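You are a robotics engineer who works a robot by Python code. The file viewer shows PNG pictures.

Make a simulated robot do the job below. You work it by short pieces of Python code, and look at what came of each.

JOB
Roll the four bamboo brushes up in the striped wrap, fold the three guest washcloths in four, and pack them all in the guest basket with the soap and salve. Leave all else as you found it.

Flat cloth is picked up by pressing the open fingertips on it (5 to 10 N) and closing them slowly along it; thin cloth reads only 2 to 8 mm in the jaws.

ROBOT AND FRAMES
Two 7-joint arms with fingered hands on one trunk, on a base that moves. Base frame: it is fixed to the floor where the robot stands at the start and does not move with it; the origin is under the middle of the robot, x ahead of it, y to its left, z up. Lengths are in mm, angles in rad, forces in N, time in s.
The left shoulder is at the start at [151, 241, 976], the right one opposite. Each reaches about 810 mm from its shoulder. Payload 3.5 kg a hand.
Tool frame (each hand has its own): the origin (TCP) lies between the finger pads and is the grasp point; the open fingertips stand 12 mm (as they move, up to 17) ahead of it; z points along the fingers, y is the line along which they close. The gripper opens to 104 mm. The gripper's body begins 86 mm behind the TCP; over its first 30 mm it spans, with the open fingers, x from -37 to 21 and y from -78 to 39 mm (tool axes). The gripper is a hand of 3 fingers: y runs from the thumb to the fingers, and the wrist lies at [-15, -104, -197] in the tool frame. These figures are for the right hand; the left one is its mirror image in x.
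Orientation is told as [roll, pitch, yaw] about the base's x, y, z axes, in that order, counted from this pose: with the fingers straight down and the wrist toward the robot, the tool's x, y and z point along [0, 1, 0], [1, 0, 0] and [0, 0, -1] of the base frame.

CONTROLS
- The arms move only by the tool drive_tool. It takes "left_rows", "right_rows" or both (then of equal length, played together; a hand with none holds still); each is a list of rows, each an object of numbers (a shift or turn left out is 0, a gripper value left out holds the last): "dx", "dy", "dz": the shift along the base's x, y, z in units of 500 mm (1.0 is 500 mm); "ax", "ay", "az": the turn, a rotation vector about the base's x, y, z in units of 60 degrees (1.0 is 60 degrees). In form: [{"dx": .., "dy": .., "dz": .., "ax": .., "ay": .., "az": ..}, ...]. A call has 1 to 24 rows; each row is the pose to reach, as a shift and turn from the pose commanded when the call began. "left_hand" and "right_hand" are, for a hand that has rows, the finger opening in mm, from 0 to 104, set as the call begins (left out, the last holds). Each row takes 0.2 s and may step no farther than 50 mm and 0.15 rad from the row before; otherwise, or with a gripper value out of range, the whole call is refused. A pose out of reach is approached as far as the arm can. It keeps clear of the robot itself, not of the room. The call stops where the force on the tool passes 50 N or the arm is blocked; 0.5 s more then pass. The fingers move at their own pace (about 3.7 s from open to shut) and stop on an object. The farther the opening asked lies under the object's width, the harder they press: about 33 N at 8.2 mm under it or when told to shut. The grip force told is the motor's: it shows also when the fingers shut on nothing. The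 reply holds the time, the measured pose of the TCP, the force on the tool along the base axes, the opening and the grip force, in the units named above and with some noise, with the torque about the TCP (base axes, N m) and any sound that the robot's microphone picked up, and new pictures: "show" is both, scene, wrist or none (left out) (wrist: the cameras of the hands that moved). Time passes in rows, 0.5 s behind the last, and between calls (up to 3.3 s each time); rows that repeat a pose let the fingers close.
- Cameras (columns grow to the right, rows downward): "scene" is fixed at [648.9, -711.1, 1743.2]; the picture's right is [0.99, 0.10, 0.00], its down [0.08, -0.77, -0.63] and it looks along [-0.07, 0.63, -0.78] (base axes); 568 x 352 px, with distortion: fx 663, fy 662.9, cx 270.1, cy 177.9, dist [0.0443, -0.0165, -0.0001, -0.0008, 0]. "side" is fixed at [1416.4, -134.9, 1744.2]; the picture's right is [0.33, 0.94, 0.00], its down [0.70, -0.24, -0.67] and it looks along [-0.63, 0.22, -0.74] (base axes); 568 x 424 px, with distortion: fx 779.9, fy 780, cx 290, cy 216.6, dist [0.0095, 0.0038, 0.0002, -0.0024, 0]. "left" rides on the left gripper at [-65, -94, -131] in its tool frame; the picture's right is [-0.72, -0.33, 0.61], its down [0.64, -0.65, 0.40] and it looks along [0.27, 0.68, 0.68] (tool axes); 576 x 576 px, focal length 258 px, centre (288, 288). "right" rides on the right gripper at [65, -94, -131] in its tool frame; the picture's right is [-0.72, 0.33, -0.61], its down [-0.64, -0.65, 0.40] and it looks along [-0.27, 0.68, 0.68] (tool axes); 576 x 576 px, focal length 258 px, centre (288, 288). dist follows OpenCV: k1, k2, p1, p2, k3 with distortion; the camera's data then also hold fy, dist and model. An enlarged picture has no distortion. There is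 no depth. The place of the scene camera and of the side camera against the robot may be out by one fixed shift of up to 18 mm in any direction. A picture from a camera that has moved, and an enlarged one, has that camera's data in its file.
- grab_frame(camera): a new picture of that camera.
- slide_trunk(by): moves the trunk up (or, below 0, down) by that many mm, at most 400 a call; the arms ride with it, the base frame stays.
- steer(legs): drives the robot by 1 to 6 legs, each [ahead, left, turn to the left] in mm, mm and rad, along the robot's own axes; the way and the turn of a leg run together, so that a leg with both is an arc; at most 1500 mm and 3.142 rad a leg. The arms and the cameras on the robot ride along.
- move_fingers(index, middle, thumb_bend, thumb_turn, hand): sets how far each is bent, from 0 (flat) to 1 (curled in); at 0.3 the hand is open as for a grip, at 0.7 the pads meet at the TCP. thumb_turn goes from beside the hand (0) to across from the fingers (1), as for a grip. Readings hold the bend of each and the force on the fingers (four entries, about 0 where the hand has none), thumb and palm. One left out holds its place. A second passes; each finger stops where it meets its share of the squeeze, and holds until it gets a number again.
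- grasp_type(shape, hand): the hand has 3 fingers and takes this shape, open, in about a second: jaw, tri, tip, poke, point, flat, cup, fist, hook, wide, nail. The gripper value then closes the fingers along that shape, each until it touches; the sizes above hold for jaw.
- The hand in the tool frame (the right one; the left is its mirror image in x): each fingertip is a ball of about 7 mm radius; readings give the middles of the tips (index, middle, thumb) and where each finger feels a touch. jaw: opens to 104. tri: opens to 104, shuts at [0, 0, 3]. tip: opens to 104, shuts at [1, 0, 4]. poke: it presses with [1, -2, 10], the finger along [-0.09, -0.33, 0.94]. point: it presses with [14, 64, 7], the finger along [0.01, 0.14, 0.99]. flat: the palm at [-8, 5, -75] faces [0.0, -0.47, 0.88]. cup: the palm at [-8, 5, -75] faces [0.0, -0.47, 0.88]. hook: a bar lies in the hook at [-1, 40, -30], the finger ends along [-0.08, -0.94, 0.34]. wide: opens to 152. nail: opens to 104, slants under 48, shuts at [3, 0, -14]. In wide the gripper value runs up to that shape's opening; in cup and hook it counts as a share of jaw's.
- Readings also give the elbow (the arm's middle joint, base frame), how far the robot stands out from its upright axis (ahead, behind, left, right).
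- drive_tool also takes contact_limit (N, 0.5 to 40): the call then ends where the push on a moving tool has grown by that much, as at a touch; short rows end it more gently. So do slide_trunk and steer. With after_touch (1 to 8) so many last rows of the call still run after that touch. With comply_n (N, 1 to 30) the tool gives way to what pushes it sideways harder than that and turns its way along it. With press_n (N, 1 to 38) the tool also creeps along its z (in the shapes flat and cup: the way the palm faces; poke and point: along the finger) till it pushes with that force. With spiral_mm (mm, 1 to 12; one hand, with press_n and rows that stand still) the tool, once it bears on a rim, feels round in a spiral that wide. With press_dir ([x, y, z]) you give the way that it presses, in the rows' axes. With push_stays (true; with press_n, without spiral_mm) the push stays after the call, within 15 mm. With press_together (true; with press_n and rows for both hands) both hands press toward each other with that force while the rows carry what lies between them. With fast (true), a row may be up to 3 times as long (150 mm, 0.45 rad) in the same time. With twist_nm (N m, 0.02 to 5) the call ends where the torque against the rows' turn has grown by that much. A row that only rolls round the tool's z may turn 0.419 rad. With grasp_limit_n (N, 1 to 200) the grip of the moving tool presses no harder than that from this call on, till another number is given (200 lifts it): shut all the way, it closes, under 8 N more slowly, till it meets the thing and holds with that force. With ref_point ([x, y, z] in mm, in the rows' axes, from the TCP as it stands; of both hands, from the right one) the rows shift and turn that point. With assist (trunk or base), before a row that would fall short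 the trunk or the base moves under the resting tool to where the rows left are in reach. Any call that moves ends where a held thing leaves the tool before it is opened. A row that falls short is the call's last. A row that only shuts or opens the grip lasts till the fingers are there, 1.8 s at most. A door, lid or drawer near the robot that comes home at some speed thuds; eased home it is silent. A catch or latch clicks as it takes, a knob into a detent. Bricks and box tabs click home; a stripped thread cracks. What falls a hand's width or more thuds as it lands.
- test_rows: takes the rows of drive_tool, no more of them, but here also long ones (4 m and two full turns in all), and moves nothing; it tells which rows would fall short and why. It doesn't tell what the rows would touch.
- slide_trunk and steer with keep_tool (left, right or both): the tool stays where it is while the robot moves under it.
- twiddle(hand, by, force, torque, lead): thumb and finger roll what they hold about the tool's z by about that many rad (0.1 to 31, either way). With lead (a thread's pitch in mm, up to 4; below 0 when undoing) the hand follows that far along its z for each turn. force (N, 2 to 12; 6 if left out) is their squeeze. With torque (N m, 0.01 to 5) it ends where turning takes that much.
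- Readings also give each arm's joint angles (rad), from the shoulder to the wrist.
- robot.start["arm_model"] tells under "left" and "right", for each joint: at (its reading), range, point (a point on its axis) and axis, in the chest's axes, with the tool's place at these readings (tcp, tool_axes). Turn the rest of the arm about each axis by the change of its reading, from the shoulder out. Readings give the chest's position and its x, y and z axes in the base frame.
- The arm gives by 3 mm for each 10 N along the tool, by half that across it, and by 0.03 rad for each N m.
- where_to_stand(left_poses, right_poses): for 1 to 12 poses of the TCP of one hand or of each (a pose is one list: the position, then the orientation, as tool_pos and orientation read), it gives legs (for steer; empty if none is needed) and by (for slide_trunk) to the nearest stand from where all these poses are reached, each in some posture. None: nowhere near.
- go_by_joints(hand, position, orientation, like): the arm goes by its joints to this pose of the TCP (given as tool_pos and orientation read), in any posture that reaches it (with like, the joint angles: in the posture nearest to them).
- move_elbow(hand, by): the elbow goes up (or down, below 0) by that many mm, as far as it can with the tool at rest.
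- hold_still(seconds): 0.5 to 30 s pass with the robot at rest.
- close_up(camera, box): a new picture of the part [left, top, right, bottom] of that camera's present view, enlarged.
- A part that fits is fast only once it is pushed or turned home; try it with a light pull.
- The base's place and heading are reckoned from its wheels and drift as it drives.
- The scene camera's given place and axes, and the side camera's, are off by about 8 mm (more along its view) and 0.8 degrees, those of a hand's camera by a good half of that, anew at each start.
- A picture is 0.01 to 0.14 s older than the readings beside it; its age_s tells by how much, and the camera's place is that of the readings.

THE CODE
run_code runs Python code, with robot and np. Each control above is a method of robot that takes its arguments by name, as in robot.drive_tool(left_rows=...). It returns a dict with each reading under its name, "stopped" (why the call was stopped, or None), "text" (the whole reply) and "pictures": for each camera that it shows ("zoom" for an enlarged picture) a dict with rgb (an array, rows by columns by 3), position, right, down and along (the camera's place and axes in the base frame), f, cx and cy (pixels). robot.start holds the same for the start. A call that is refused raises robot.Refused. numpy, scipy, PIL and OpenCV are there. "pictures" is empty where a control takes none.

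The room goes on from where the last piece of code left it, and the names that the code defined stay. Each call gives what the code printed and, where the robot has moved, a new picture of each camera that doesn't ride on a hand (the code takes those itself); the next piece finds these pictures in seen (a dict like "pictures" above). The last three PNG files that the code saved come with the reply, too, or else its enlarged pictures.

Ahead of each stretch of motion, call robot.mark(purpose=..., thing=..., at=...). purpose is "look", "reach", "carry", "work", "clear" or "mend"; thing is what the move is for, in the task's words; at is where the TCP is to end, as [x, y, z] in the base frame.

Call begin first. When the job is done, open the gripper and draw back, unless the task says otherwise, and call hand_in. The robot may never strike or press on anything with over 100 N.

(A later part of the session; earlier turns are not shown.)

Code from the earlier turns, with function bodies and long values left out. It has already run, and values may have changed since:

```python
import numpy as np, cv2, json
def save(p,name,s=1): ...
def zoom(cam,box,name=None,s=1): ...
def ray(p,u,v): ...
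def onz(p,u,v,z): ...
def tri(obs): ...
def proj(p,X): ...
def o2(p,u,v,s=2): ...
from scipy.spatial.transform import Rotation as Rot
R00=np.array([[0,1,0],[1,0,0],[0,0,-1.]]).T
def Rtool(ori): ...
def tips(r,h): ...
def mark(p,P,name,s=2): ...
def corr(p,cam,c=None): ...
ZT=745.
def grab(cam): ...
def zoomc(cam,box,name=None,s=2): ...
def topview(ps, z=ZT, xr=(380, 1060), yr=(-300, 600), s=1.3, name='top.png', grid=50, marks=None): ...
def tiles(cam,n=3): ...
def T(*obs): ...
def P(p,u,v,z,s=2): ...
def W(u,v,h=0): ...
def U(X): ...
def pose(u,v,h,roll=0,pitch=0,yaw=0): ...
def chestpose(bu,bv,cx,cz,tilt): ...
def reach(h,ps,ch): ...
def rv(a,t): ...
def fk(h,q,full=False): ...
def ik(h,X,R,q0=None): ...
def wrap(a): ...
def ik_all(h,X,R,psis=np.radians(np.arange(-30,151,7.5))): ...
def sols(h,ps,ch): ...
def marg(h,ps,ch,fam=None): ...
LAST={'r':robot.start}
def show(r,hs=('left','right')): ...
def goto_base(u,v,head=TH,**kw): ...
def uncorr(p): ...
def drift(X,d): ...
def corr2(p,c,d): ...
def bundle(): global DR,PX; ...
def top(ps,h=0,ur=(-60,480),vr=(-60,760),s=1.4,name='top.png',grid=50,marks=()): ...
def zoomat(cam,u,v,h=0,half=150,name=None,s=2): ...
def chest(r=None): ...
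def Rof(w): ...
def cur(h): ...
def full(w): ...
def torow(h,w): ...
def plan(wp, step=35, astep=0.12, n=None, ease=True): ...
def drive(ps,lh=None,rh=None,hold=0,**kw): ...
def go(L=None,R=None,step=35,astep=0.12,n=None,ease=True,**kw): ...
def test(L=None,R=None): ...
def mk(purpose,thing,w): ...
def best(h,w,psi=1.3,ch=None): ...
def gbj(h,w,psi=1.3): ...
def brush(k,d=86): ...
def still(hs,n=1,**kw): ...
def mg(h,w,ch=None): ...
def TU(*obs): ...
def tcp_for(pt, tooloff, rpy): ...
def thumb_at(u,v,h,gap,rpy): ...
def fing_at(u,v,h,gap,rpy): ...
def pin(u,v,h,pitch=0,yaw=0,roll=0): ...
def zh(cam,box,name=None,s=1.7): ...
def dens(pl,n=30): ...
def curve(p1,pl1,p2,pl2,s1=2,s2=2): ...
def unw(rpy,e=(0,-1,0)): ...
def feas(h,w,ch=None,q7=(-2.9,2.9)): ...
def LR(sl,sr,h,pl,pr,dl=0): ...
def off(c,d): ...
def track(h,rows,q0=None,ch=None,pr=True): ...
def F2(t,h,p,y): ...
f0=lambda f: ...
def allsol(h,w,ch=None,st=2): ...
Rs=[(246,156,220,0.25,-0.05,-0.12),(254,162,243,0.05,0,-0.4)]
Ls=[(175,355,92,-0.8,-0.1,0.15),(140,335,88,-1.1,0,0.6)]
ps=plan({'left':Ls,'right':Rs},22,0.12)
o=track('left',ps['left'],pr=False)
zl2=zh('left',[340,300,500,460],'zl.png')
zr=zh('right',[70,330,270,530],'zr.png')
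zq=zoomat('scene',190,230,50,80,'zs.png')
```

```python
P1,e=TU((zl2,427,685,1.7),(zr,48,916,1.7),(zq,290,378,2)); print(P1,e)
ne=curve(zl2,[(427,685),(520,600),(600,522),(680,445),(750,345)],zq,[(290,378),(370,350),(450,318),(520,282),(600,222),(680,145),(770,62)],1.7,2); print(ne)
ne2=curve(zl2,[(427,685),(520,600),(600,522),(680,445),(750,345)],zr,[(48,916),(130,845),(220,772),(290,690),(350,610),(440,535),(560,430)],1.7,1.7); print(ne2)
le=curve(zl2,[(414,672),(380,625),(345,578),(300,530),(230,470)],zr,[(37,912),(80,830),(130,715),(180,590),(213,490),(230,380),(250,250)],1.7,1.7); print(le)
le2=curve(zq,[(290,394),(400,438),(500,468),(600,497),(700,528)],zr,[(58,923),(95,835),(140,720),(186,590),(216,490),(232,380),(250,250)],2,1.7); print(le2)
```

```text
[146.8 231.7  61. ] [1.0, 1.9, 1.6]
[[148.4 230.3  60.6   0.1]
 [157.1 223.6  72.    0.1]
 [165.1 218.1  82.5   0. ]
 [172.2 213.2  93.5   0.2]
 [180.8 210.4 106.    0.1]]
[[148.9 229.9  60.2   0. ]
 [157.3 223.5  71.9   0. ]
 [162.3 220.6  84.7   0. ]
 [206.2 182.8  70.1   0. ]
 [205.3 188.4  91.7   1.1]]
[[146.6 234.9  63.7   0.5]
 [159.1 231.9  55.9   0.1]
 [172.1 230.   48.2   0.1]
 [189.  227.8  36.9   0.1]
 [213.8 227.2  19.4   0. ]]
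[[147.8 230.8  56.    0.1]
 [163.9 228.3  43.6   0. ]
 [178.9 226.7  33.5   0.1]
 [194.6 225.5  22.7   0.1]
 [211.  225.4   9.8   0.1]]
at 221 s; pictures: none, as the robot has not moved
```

```python
for o in [(-1.15,-0.1,0.95),(-1.15,0,0.85),(-1.0,0,0.9)]:
    g=tcp_for((169,223,64),(0,-1,4),o); z=(Rot.from_euler('xyz',o).as_matrix()@R00)[:,2]
    print(o,z.round(2)); allsol('left',g); test(L=[np.r_[g[:3]-45*z,o],g])
```

```text
(-1.15, -0.1, 0.95) [ 0.77 -0.5  -0.41]
-30 0.13 [-0.33 -0.27 -0.47  2.02 -1.3  -0.5   2.12] [-313.  337.  131.]
-15 0.32 [-0.22 -0.09 -0.61  2.02 -1.26 -0.72  2.23] [-290.  387.  109.]
0 0.48 [-0.08  0.08 -0.76  2.02 -1.2  -0.94  2.34] [-254.  434.   97.]
15 0.5 [ 0.08  0.22 -0.94  2.02 -1.13 -1.15  2.44] [-209.  473.   94.]
30 0.45 [ 0.27  0.33 -1.14  2.02 -1.04 -1.35  2.55] [-157.  502.  102.]
45 0.32 [ 0.49  0.4  -1.37  2.02 -0.92 -1.54  2.68] [-102.  519.  119.]
60 0.17 [ 0.72  0.41 -1.61  2.02 -0.79 -1.71  2.83] [-49. 523. 145.]
every row is in reach
left fingertips at the last pose, as now bent (base frame): [[708.0, 57.0, 816.0], [701.0, 61.0, 801.0], [692.0, 9.0, 806.0]]
(-1.15, 0, 0.85) [ 0.69 -0.6  -0.41]
-30 0.12 [-0.34 -0.28 -0.39  2.09 -0.77 -0.45  1.67] [-314.  335.  132.]
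-15 0.31 [-0.24 -0.09 -0.52  2.09 -0.92 -0.63  1.97] [-295.  389.  111.]
0 0.42 [-0.12  0.09 -0.67  2.09 -0.95 -0.82  2.18] [-262.  440.   99.]
15 0.42 [ 0.03  0.25 -0.84  2.09 -0.94 -1.01  2.35] [-220.  484.   97.]
30 0.42 [ 0.22  0.38 -1.04  2.09 -0.9  -1.2   2.51] [-169.  518.  105.]
45 0.33 [ 0.44  0.47 -1.28  2.09 -0.82 -1.37  2.67] [-115.  541.  123.]
60 0.16 [ 0.68  0.51 -1.54  2.09 -0.72 -1.54  2.84] [-60. 549. 150.]
98 0.06 [ 1.26  0.35 -2.15  2.09 -0.36 -1.84 -2.94] [ 55. 510. 241.]
112 0.1 [ 1.44  0.22 -2.35  2.09 -0.17 -1.91 -2.71] [ 84. 472. 280.]
128 0.05 [ 1.58  0.05 -2.51  2.09  0.03 -1.92 -2.46] [100. 426. 317.]
every row is in reach
left fingertips at the last pose, as now bent (base frame): [[710.0, 57.0, 814.0], [704.0, 59.0, 798.0], [690.0, 10.0, 808.0]]
(-1.0, 0, 0.9) [ 0.66 -0.52 -0.54]
-30 0.08 [-0.3  -0.32 -0.47  2.12 -0.87 -0.69  1.62] [-304.  323.  132.]
-15 0.27 [-0.19 -0.13 -0.58  2.12 -0.91 -0.87  1.83] [-280.  376.  108.]
0 0.39 [-0.06  0.05 -0.72  2.12 -0.89 -1.06  2.01] [-245.  425.   95.]
15 0.39 [ 0.1   0.2  -0.88  2.12 -0.85 -1.24  2.18] [-200.  468.   93.]
30 0.39 [ 0.29  0.33 -1.07  2.12 -0.78 -1.41  2.34] [-148.  502.  103.]
45 0.39 [ 0.51  0.41 -1.29  2.12 -0.68 -1.57  2.52] [-94. 523. 123.]
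60 0.29 [ 0.75  0.44 -1.53  2.12 -0.55 -1.7   2.72] [-40. 532. 154.]
75 0.07 [ 0.99  0.43 -1.78  2.12 -0.4  -1.81  2.93] [ 10. 527. 191.]
105 0.09 [ 1.42  0.24 -2.21  2.12 -0.02 -1.91 -2.87] [ 82. 478. 278.]
120 0.11 [ 1.58  0.1  -2.38  2.12  0.17 -1.89 -2.62] [101. 437. 321.]
135 0.05 [ 1.73 -0.07 -2.52  2.12  0.35 -1.83 -2.39] [105. 389. 361.]
every row is in reach
left fingertips at the last pose, as now bent (base frame): [[710.0, 57.0, 813.0], [701.0, 60.0, 799.0], [691.0, 10.0, 809.0]]
at 221 s; pictures: scene, side
```

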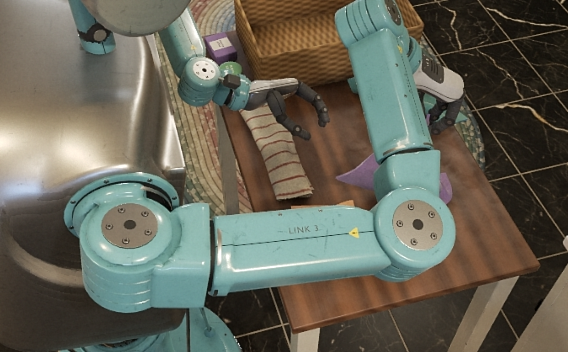

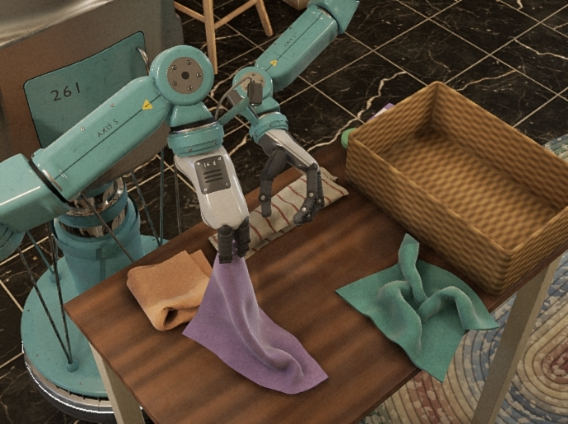

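```python
o=(-1.15,-0.08,0.93)
g=tcp_for((169,223,64),(0,-1,4),o)
Ls=[(118,268,82,-1.13,-0.04,0.82),np.r_[(136,242,74),o],g]
mk('reach','purple guest washcloth',g[:3])
r=go(L=Ls,step=[22,14,10],astep=0.08)
zl2=zh('left',[200,220,440,460],'zl.png')
zq=zoomat('scene',190,230,50,80,'zs.png')
```

```text
t 223.7 stopped: None 
  left uvh [167.5 225.5  64.8] rpy [-1.15 -0.08  0.93] F [-1.6  4.6 -2.2] gap 36.5 grip 0.0 q [ 0.51  0.42 -1.39  2.03 -0.89 -1.54  2.7 ] elb [-96. 524. 122.]
   ["left joints allow a turn about the tool's z of: [6.109, -1.571]"]
at 224 s; pictures: scene, side, zl.png, zs.png
```

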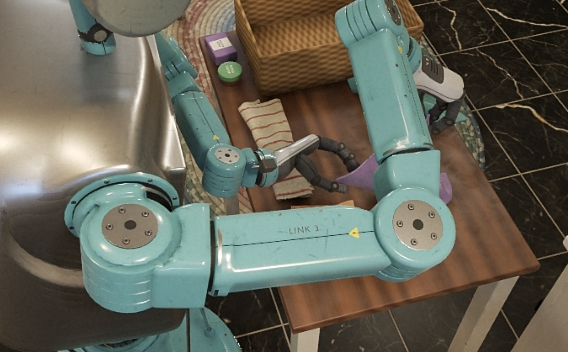

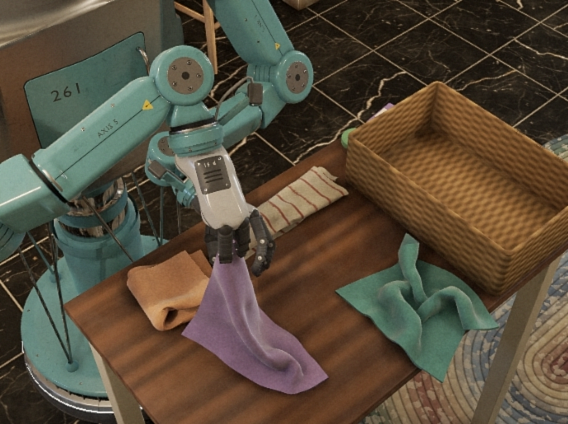

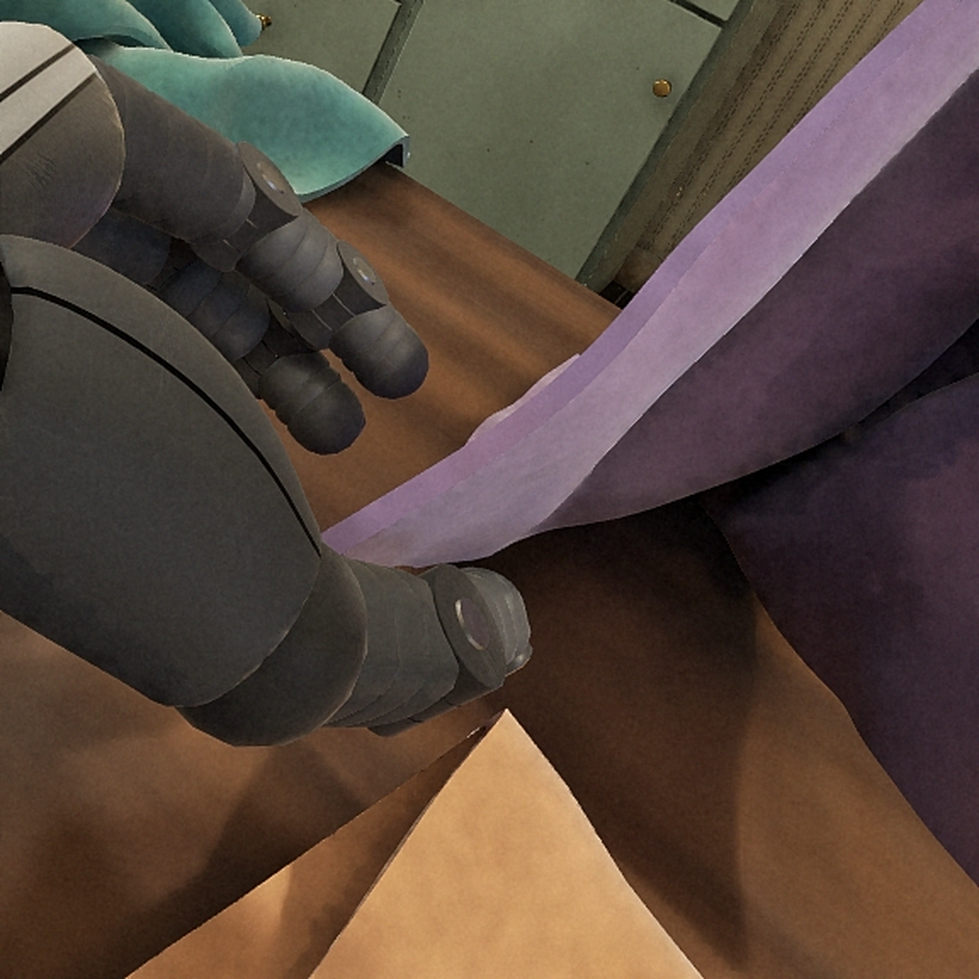

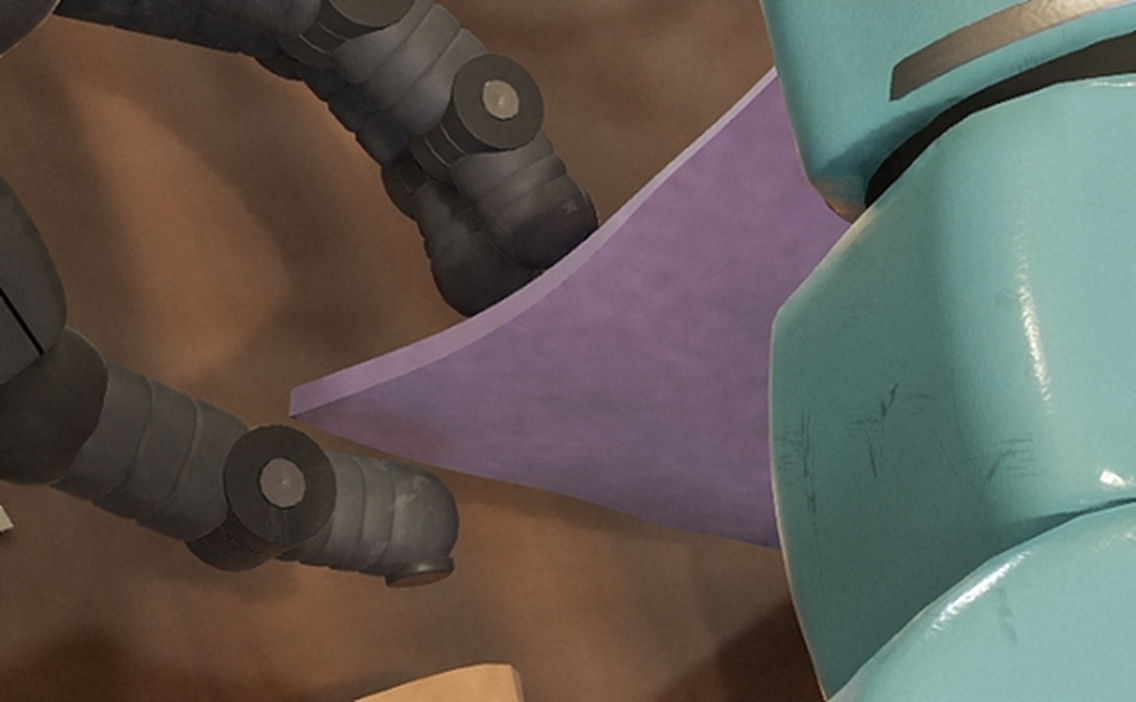

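```python
r=still(['left'],4,left_hand=0,grasp_limit_n=20)
Ls=np.array([(192,240,125,-0.95,0,0.6),(235,216,208,-0.65,0.1,0.25),(268,195,265,-0.4,0.15,0)])
rel=np.array([(60,-128,145),(25,-193,62),(0,-205,0)])
Rs=np.c_[Ls[:,:3]+rel,[(0.3,0.05,-0.25),(0.6,0.1,-0.08),(0.72,0.15,0)]]
ps=plan({'left':list(Ls),'right':list(Rs)},26,0.11); print(np.linalg.norm(ps['left'][:,:3]-ps['right'][:,:3],axis=1).round(0))
test(L=list(Ls),R=list(Rs))
mk('work','purple guest washcloth',Rs[-1][:3])
r=drive(ps)
zp=zoomat('side',270,95,150,200,'zd.png')
l=grab('left');r_=grab('right')
save(l,'l.png',1.6);save(r_,'r.png',1.6)
```

```text
t 226.7 stopped: None 
  left uvh [167.2 225.4  64.9] rpy [-1.15 -0.08  0.93] F [-1.6  4.5 -1.8] gap 0.0 grip 20.7 q [ 0.51  0.42 -1.39  2.03 -0.89 -1.54  2.7 ] elb [-96. 524. 122.]
[207. 207. 206. 204. 200. 199. 201. 203. 204. 205. 206. 206. 205.]
every row is in reach
left fingertips at the last pose, as now bent (base frame): [[808.0, 36.0, 1008.0], [800.0, 48.0, 1002.0], [793.0, 37.0, 1009.0]]
right fingertips at the last pose, as now bent (base frame): [[877.0, -138.0, 1012.0], [877.0, -154.0, 998.0], [869.0, -147.0, 1008.0]]
t 229.8 stopped: None 
  left uvh [267.2 195.5 265.6] rpy [-0.4   0.15 -0.  ] F [-1.4  0.8  0.8] gap 0.0 grip 20.3 q [ 1.56  0.41 -1.11  1.76  1.06 -1.49  1.38] elb [ 91. 525. 349.]
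  right uvh [268.3  -9.7 265.6] rpy [ 0.72  0.15 -0.  ] F [-0.2  0.2 -2. ] gap 0.0 grip 20.3 q [ 1.22  1.   -0.78  1.86  1.46 -1.13  1.  ] elb [ -34. -297.  319.]
   ["left joints allow a turn about the tool's z of: [2.443, -1.745]", "right joints allow a turn about the tool's z of: [2.269, -2.094]"]
at 231 s; pictures: scene, side, zd.png, l.png, r.png
```

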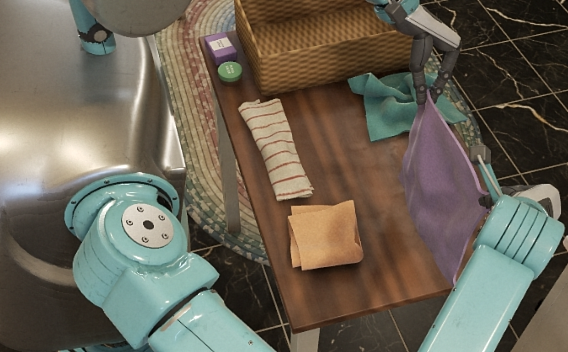

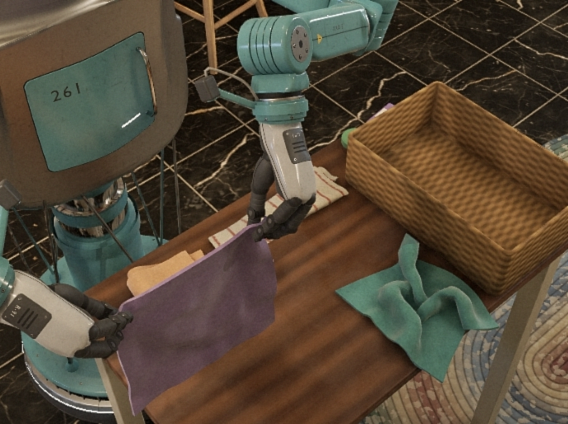

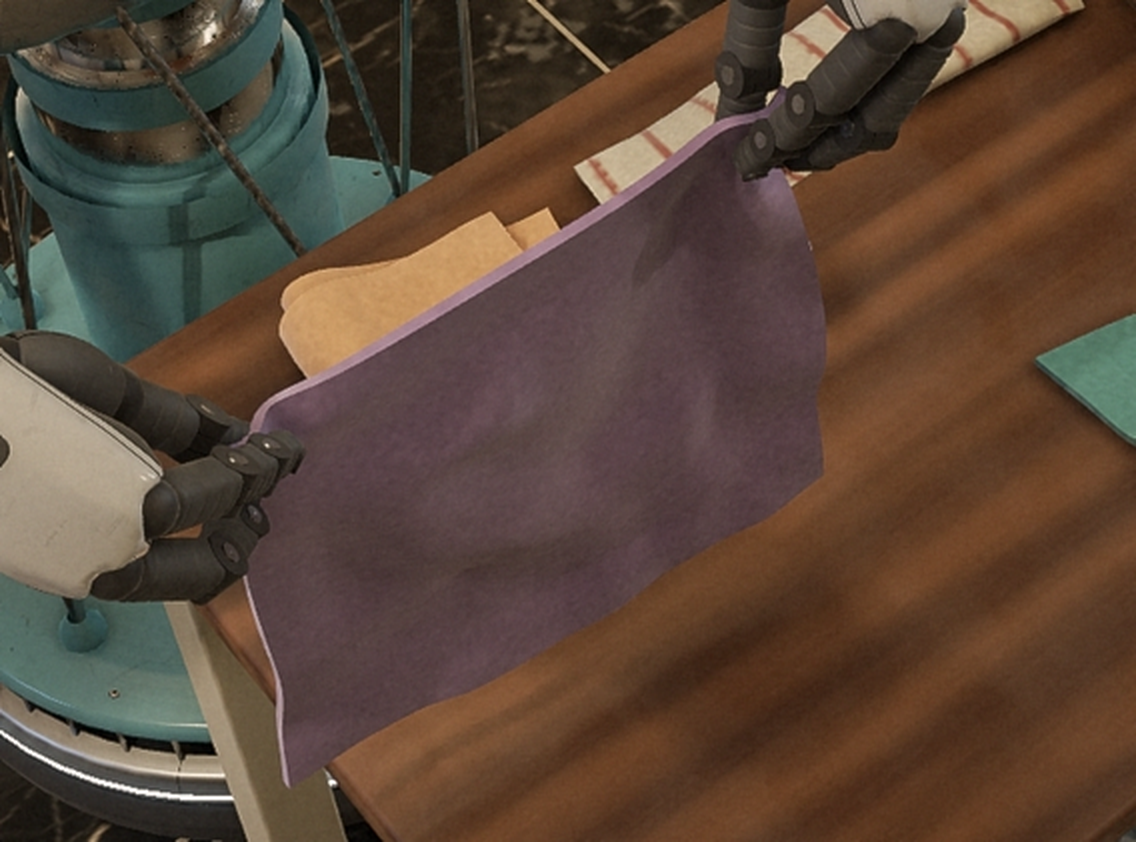

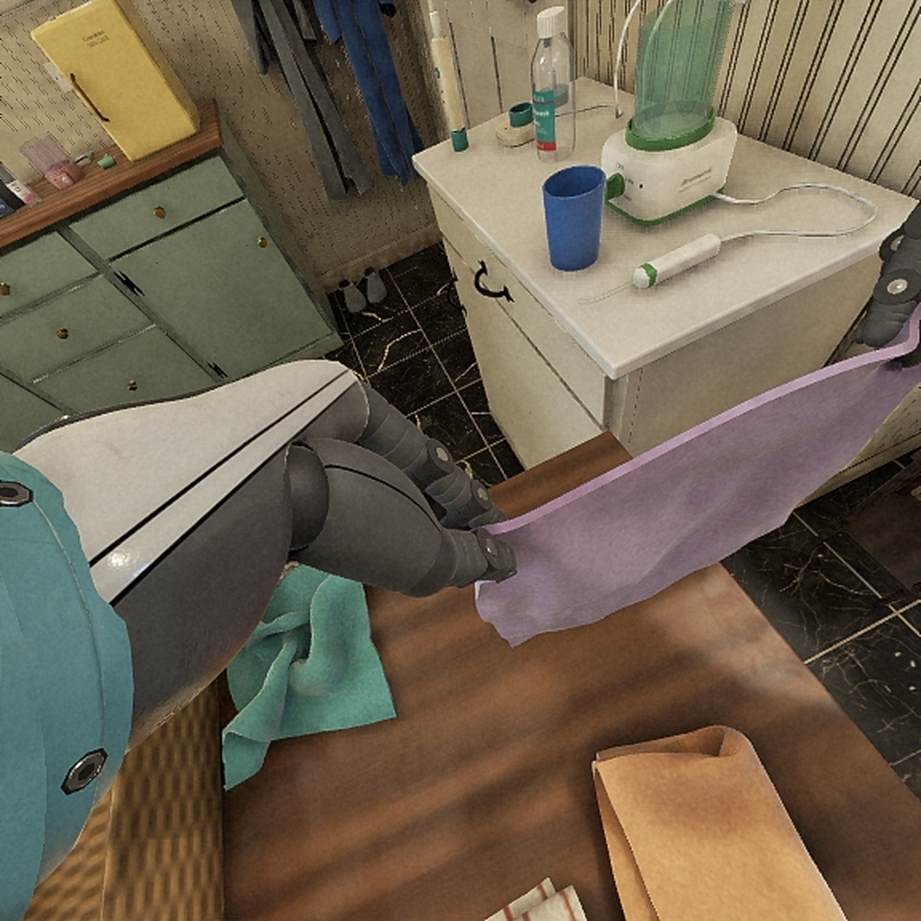

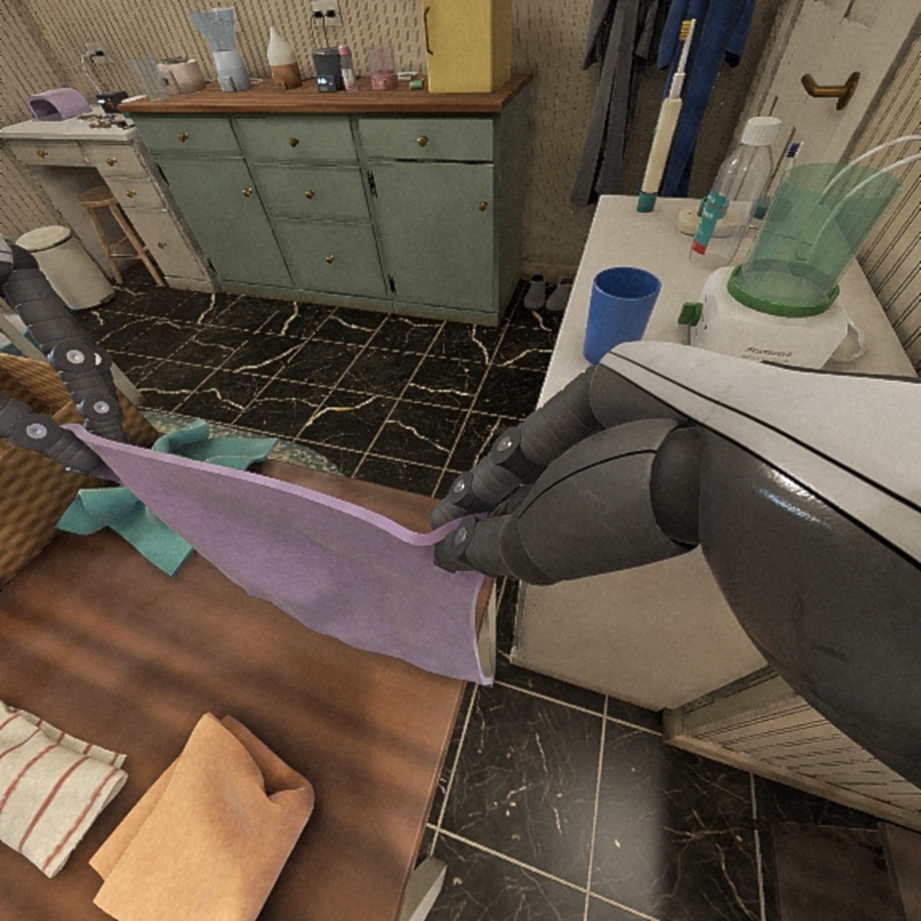

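```python
print('vanity corner',TU((l,611,368,1.6),(seen['scene'],0,0,1)) if False else '')
print('P3',TU((zp,288,785,2),(r_,492,684,1.6),(l,783,523,1.6)),'P4',TU((zp,822,474,2),(l,516,646,1.6)))
print('vanity top corner',U(P(l,611,368,ZT+75,1.6)),U(P(l,880,245,ZT+75,1.6)),U(P(l,413,158,ZT+75,1.6)))
uh=[(292,235),(325,212),(378,192),(420,174),(441,152),(444,114)]
Ls=[(u,195,h,-0.4,p,0) for (u,h),p in zip(uh,(0.15,0.15,0.15,0.15,0.1,0.0))]
Rs=[(u,-10,h,0.7,p,0) for (u,h),p in zip(uh,(0.15,0.15,0.15,0.15,0.1,0.0))]
ps=plan({'left':Ls,'right':Rs},20,0.1)
for h in ps: o=track(h,ps[h],pr=False); print(len(o),max(x[2] for x in o),[float(x[3][5]) for x in o],o[-1])
test(L=Ls,R=Rs)
```

```text
vanity corner 
P3 (array([254.2, -26.5,  65.7]), [2.3, 3.4, 1.7]) P4 (array([264.2, 211.8,  43.1]), [2.1, 2.1])
vanity top corner [464.45  -6.9   75.  ] [ 457.45 -327.68   75.  ] [1179.17   -5.82   75.  ]
14 0.17 [-1.42, -1.38, -1.34, -1.3, -1.26, -1.21, -1.17, -1.12, -1.08, -1.03, -0.95, -0.89, -0.84, -0.78] (75, np.float64(0.49), np.float64(0.07), array([ 1.48,  0.09, -1.32,  0.74,  1.07, -0.78,  0.83]))
14 0.16 [-1.17, -1.16, -1.14, -1.12, -1.1, -1.08, -1.06, -1.04, -1.02, -1.01, -0.96, -0.9, -0.84, -0.78] (60, np.float64(0.71), np.float64(0.06), array([ 1.3 ,  0.47, -0.97,  0.74,  1.65, -0.78,  0.12]))
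every row is in reach
left fingertips at the last pose, as now bent (base frame): [[972.0, 102.0, 857.0], [965.0, 112.0, 851.0], [958.0, 100.0, 854.0]]
right fingertips at the last pose, as now bent (base frame): [[1040.0, -74.0, 861.0], [1042.0, -89.0, 847.0], [1033.0, -84.0, 856.0]]
at 232 s; pictures: scene, side
```

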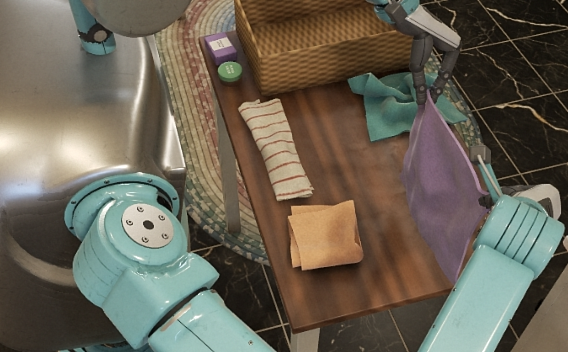

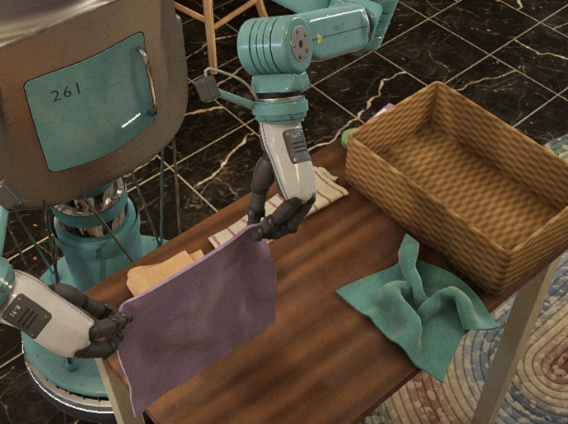

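```python
zp=zoomat('side',270,95,150,200,'zd.png')
zq=zoomat('scene',270,95,120,200,'zs.png')
zr=zh('right',[40,230,340,530],'zr.png')
```

```text
at 232 s; pictures: zd.png, zs.png, zr.png
```

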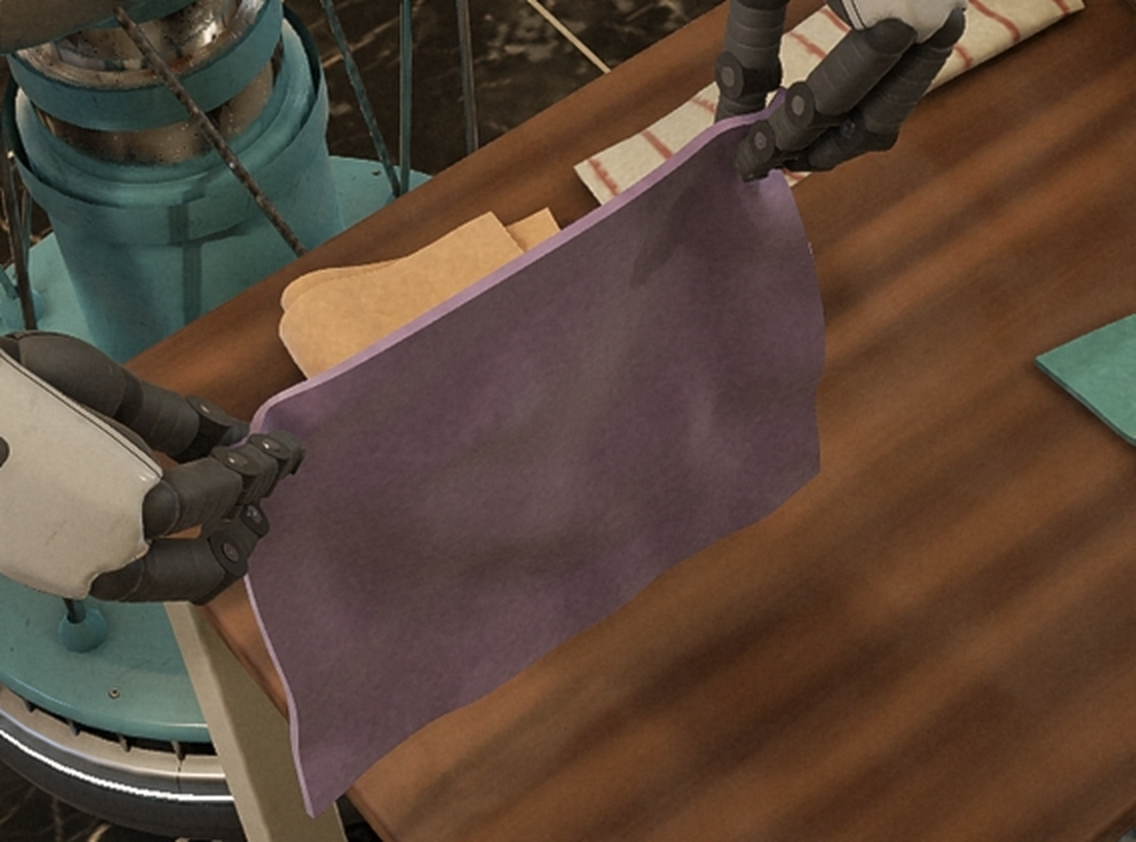

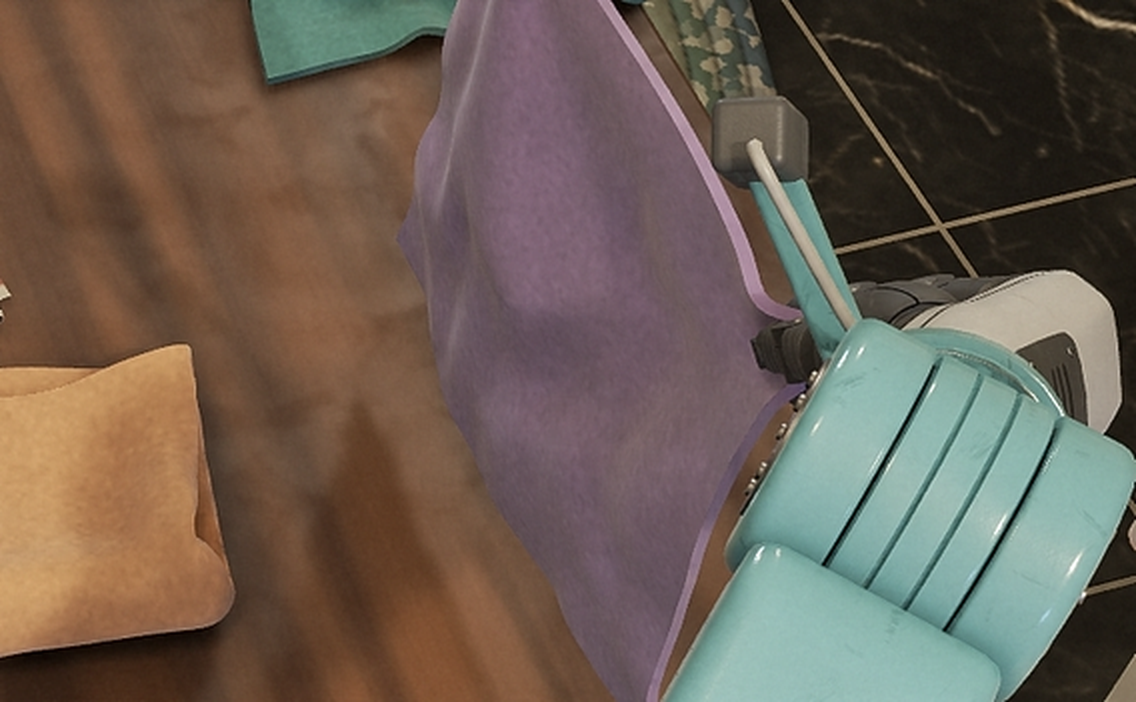

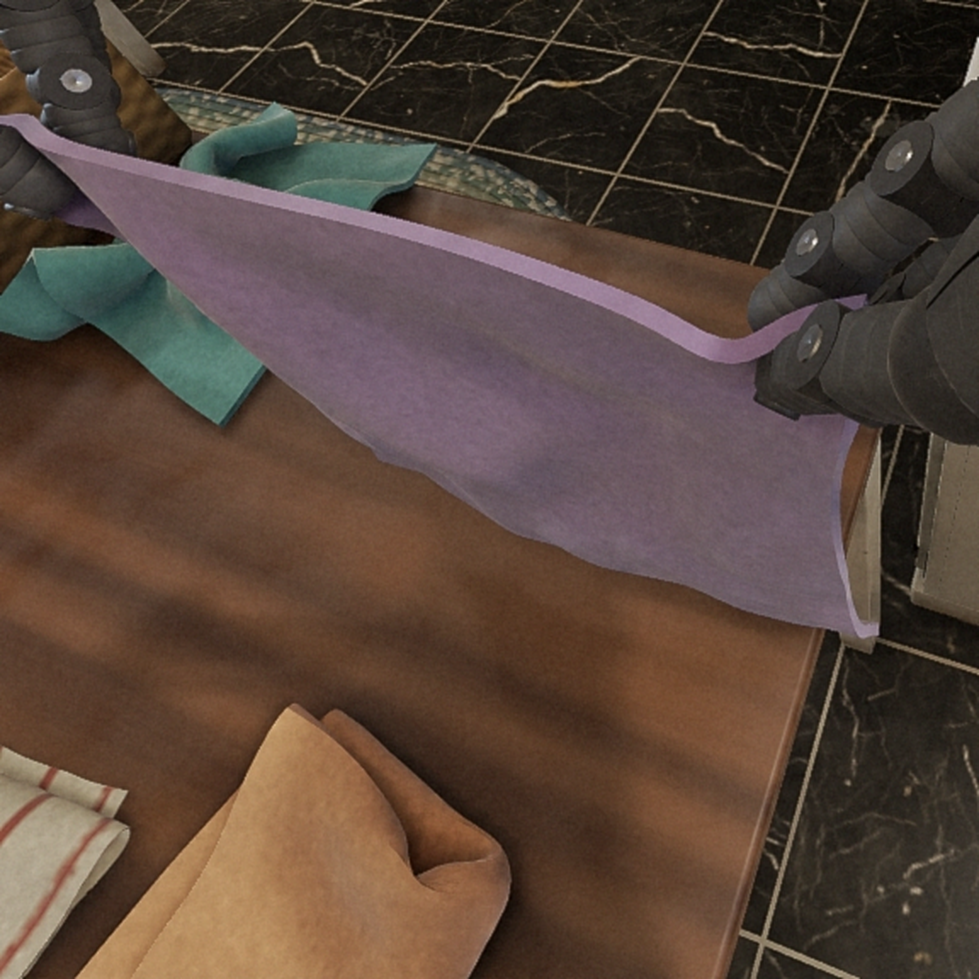

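```python
print('P3',TU((zp,311,815,2),(zr,877,630,1.7)),'P4',TU((zp,819,470,2),(zq,398,238,2),(zr,380,460,1.7)))
mk('work','purple guest washcloth',Rs[-1][:3])
r=drive(ps)
zp=zoomat('side',380,95,40,170,'zd.png')
zq=zoomat('scene',370,95,20,200,'zs.png')
zr=zh('right',[0,230,346,576],'zr.png')
```

```text
P3 (array([261.5, -23.9,  47.5]), [1.5, 1.5]) P4 (array([262.1, 214.8,  43.8]), [1.3, 1.5, 2.7])
t 235.7 stopped: None 
  left uvh [444.7 194.4 113.2] rpy [-0.4  -0.01 -0.  ] F [-1.1  1.1  0.1] gap 0.0 grip 20.3 q [ 1.43  0.08 -1.2   0.74  0.97 -0.81  0.79] elb [ 96. 423. 307.]
  right uvh [443.8 -10.4 113.7] rpy [0.69 0.   0.  ] F [-0.3 -0.1 -0.2] gap 0.0 grip 8.7 q [ 1.25  0.43 -0.78  0.74  1.47 -0.85  0.12] elb [  61. -160.  275.]
   ["left joints allow a turn about the tool's z of: [0.349, -0.524]", "right joints allow a turn about the tool's z of: [1.047, -0.175]"]
at 236 s; pictures: scene, side, zd.png, zs.png, zr.png
```

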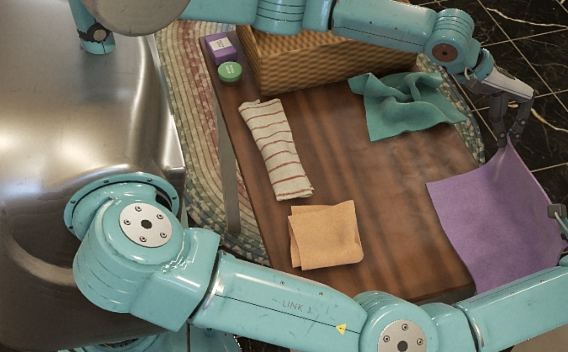

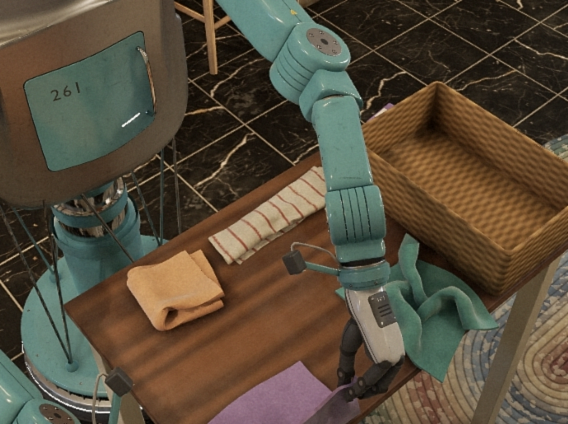

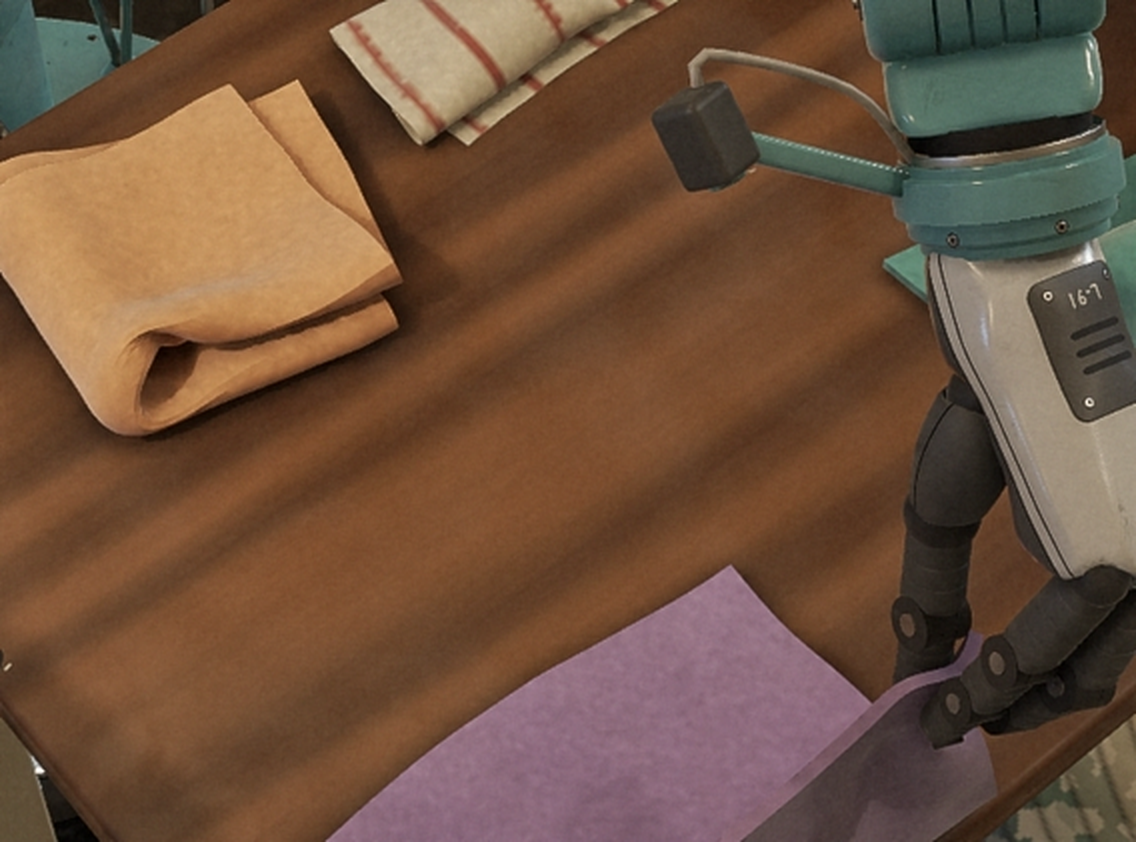

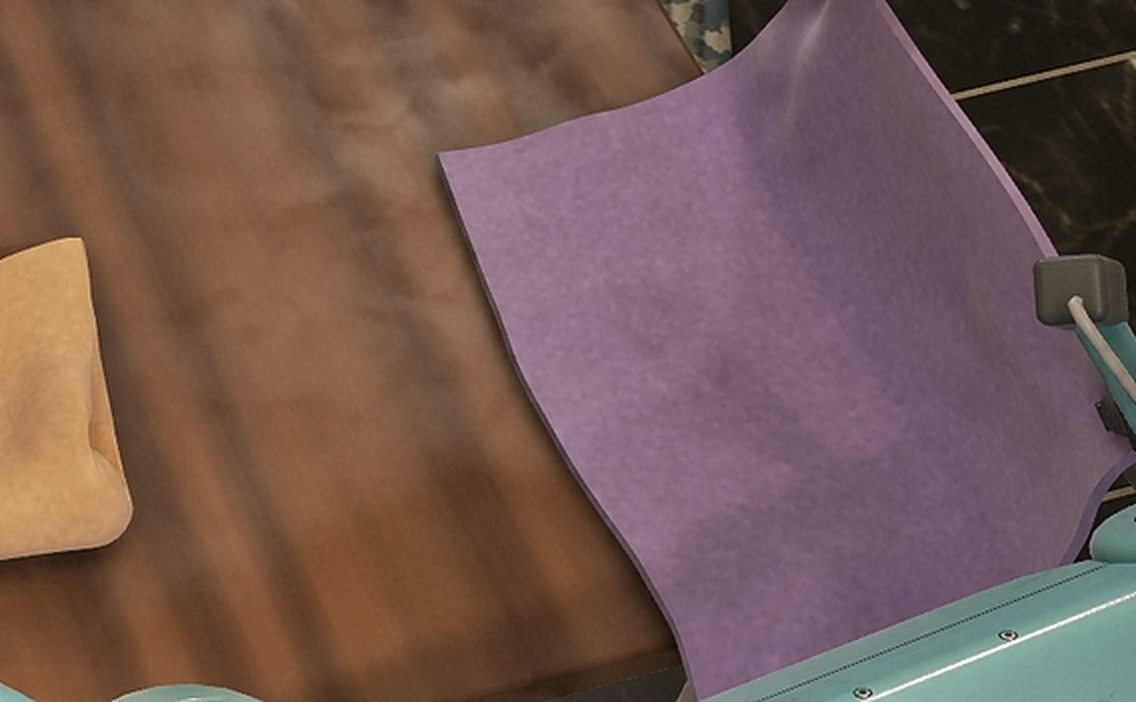

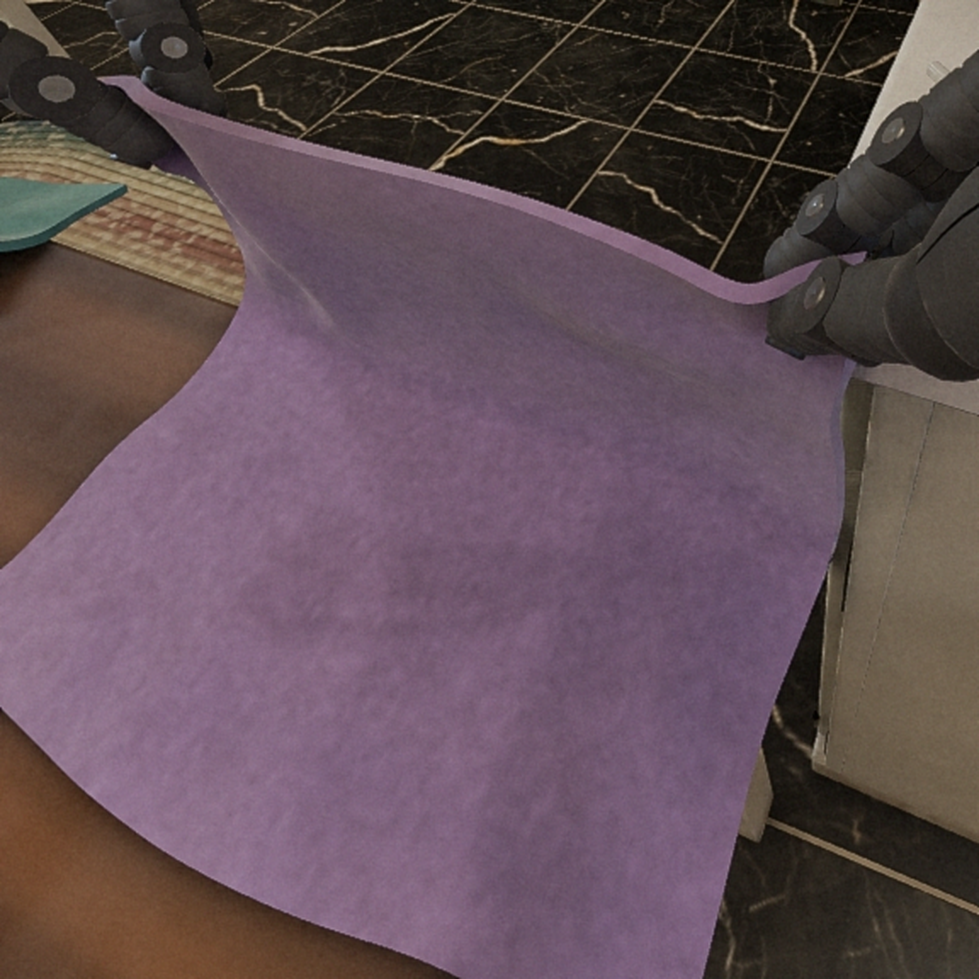

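```python
print('P4',TU((zq,440,154,2),(zp,731,566,2)))
for q in [(440,154),(512,350),(605,515),(675,630),(695,695)]: print(U(P(zq,*q,ZT+4.5,2)).round(1))
for q in [(700,978),(735,840),(770,710)]: print('right edge',U(P(zr,*q,ZT+3,1.7)).round(1))
for q in [(520,135),(620,105)]: print('left edge',U(P(zq,*q,ZT+4.5,2)).round(1))
l=grab('left');save(l,'l.png',1.6)
zl=zh('left',[250,280,400,430],'zl.png')
print(LAST['r']['text'][:1500])
```

```text
P4 (array([319.6, 212.4,   7. ]), [0.3, 0.3])
[320.8 213.8   4.5]
[309.6 124.4   4.5]
[311.7  52.2   4.5]
[314.7   4.4   4.5]
[310.1 -19.8   4.5]
right edge [331.6 -20.3   3. ]
right edge [355.3 -18.6   3. ]
right edge [382.7 -17.1   3. ]
left edge [353.3 214.    4.5]
left edge [395.6 217.    4.5]
clock: 235.7
left_tool_pos: [966.1, 107.3, 858.2]
left_orientation: [-0.401, -0.007, 0.373]
left_wrist_force: [-1.4, 0.6, 0.1]
left_ft_torque: [-0.12, -0.14, 0.0]
left_finger_gap: 0.0
left_finger_force: 20.3
left_shape: jaw
left_bend: [0.7, 0.71, 0.7, 1.0]
left_finger forces: [0.1, 0.1, 0.0, 0.0, 0.0, 0.0]
left_fingertips: [[-7.6, 3.0, 3.9], [7.0, 1.1, 5.0], [-1.5, -9.9, 4.3]]
left_joint angles: [1.429, 0.075, -1.196, 0.737, 0.97, -0.808, 0.794]
left_elbow: [558.0, 193.0, 1052.0]
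right_tool_pos: [1040.0, -83.7, 858.7]
right_orientation: [0.693, 0.002, 0.374]
right_wrist_force: [-0.2, -0.2, -0.2]
right_ft_torque: [0.15, 0.06, 0.07]
right_finger_gap: 0.0
right_finger_force: 8.7
right_shape: jaw
right_bend: [0.69, 0.71, 0.7, 1.0]
right_finger forces: [0.1, 0.9, 0.1, 0.0, 0.0, 0.0]
right_fingertips: [[4.7, 5.2, 5.1], [-14.1, 0.7, 3.9], [-1.1, -5.4, 4.4]]
right_touch: [-, [-18.3, 4.4, 8.7], -]
right_joint angles: [1.25, 0.426, -0.775, 0.74, 1.473, -0.853, 0.122]
right_elbow: [738.0, -363.0, 1020.0]
left joints allow a turn about the tool's z of: [0.349, -0.524]
right joints allow a turn about the tool's z of: [1.047, -0.175]
trunk travel left (down, up): [-236.0, 518.0]
robot x, y, heading: [291.1, -160.6, 0.375]
stands out: [770.0, 240.0, 310.0, 420.0]
chest position: [354.3, -138.7, 1142.5]
chest axes: [[0.9169, 0.3542, -0.184], [-0.3603, 0.9328, 0.0], [0.1716, 0.0663, 0.9829]]
at 236 s; pictures: l.png, zl.png
```

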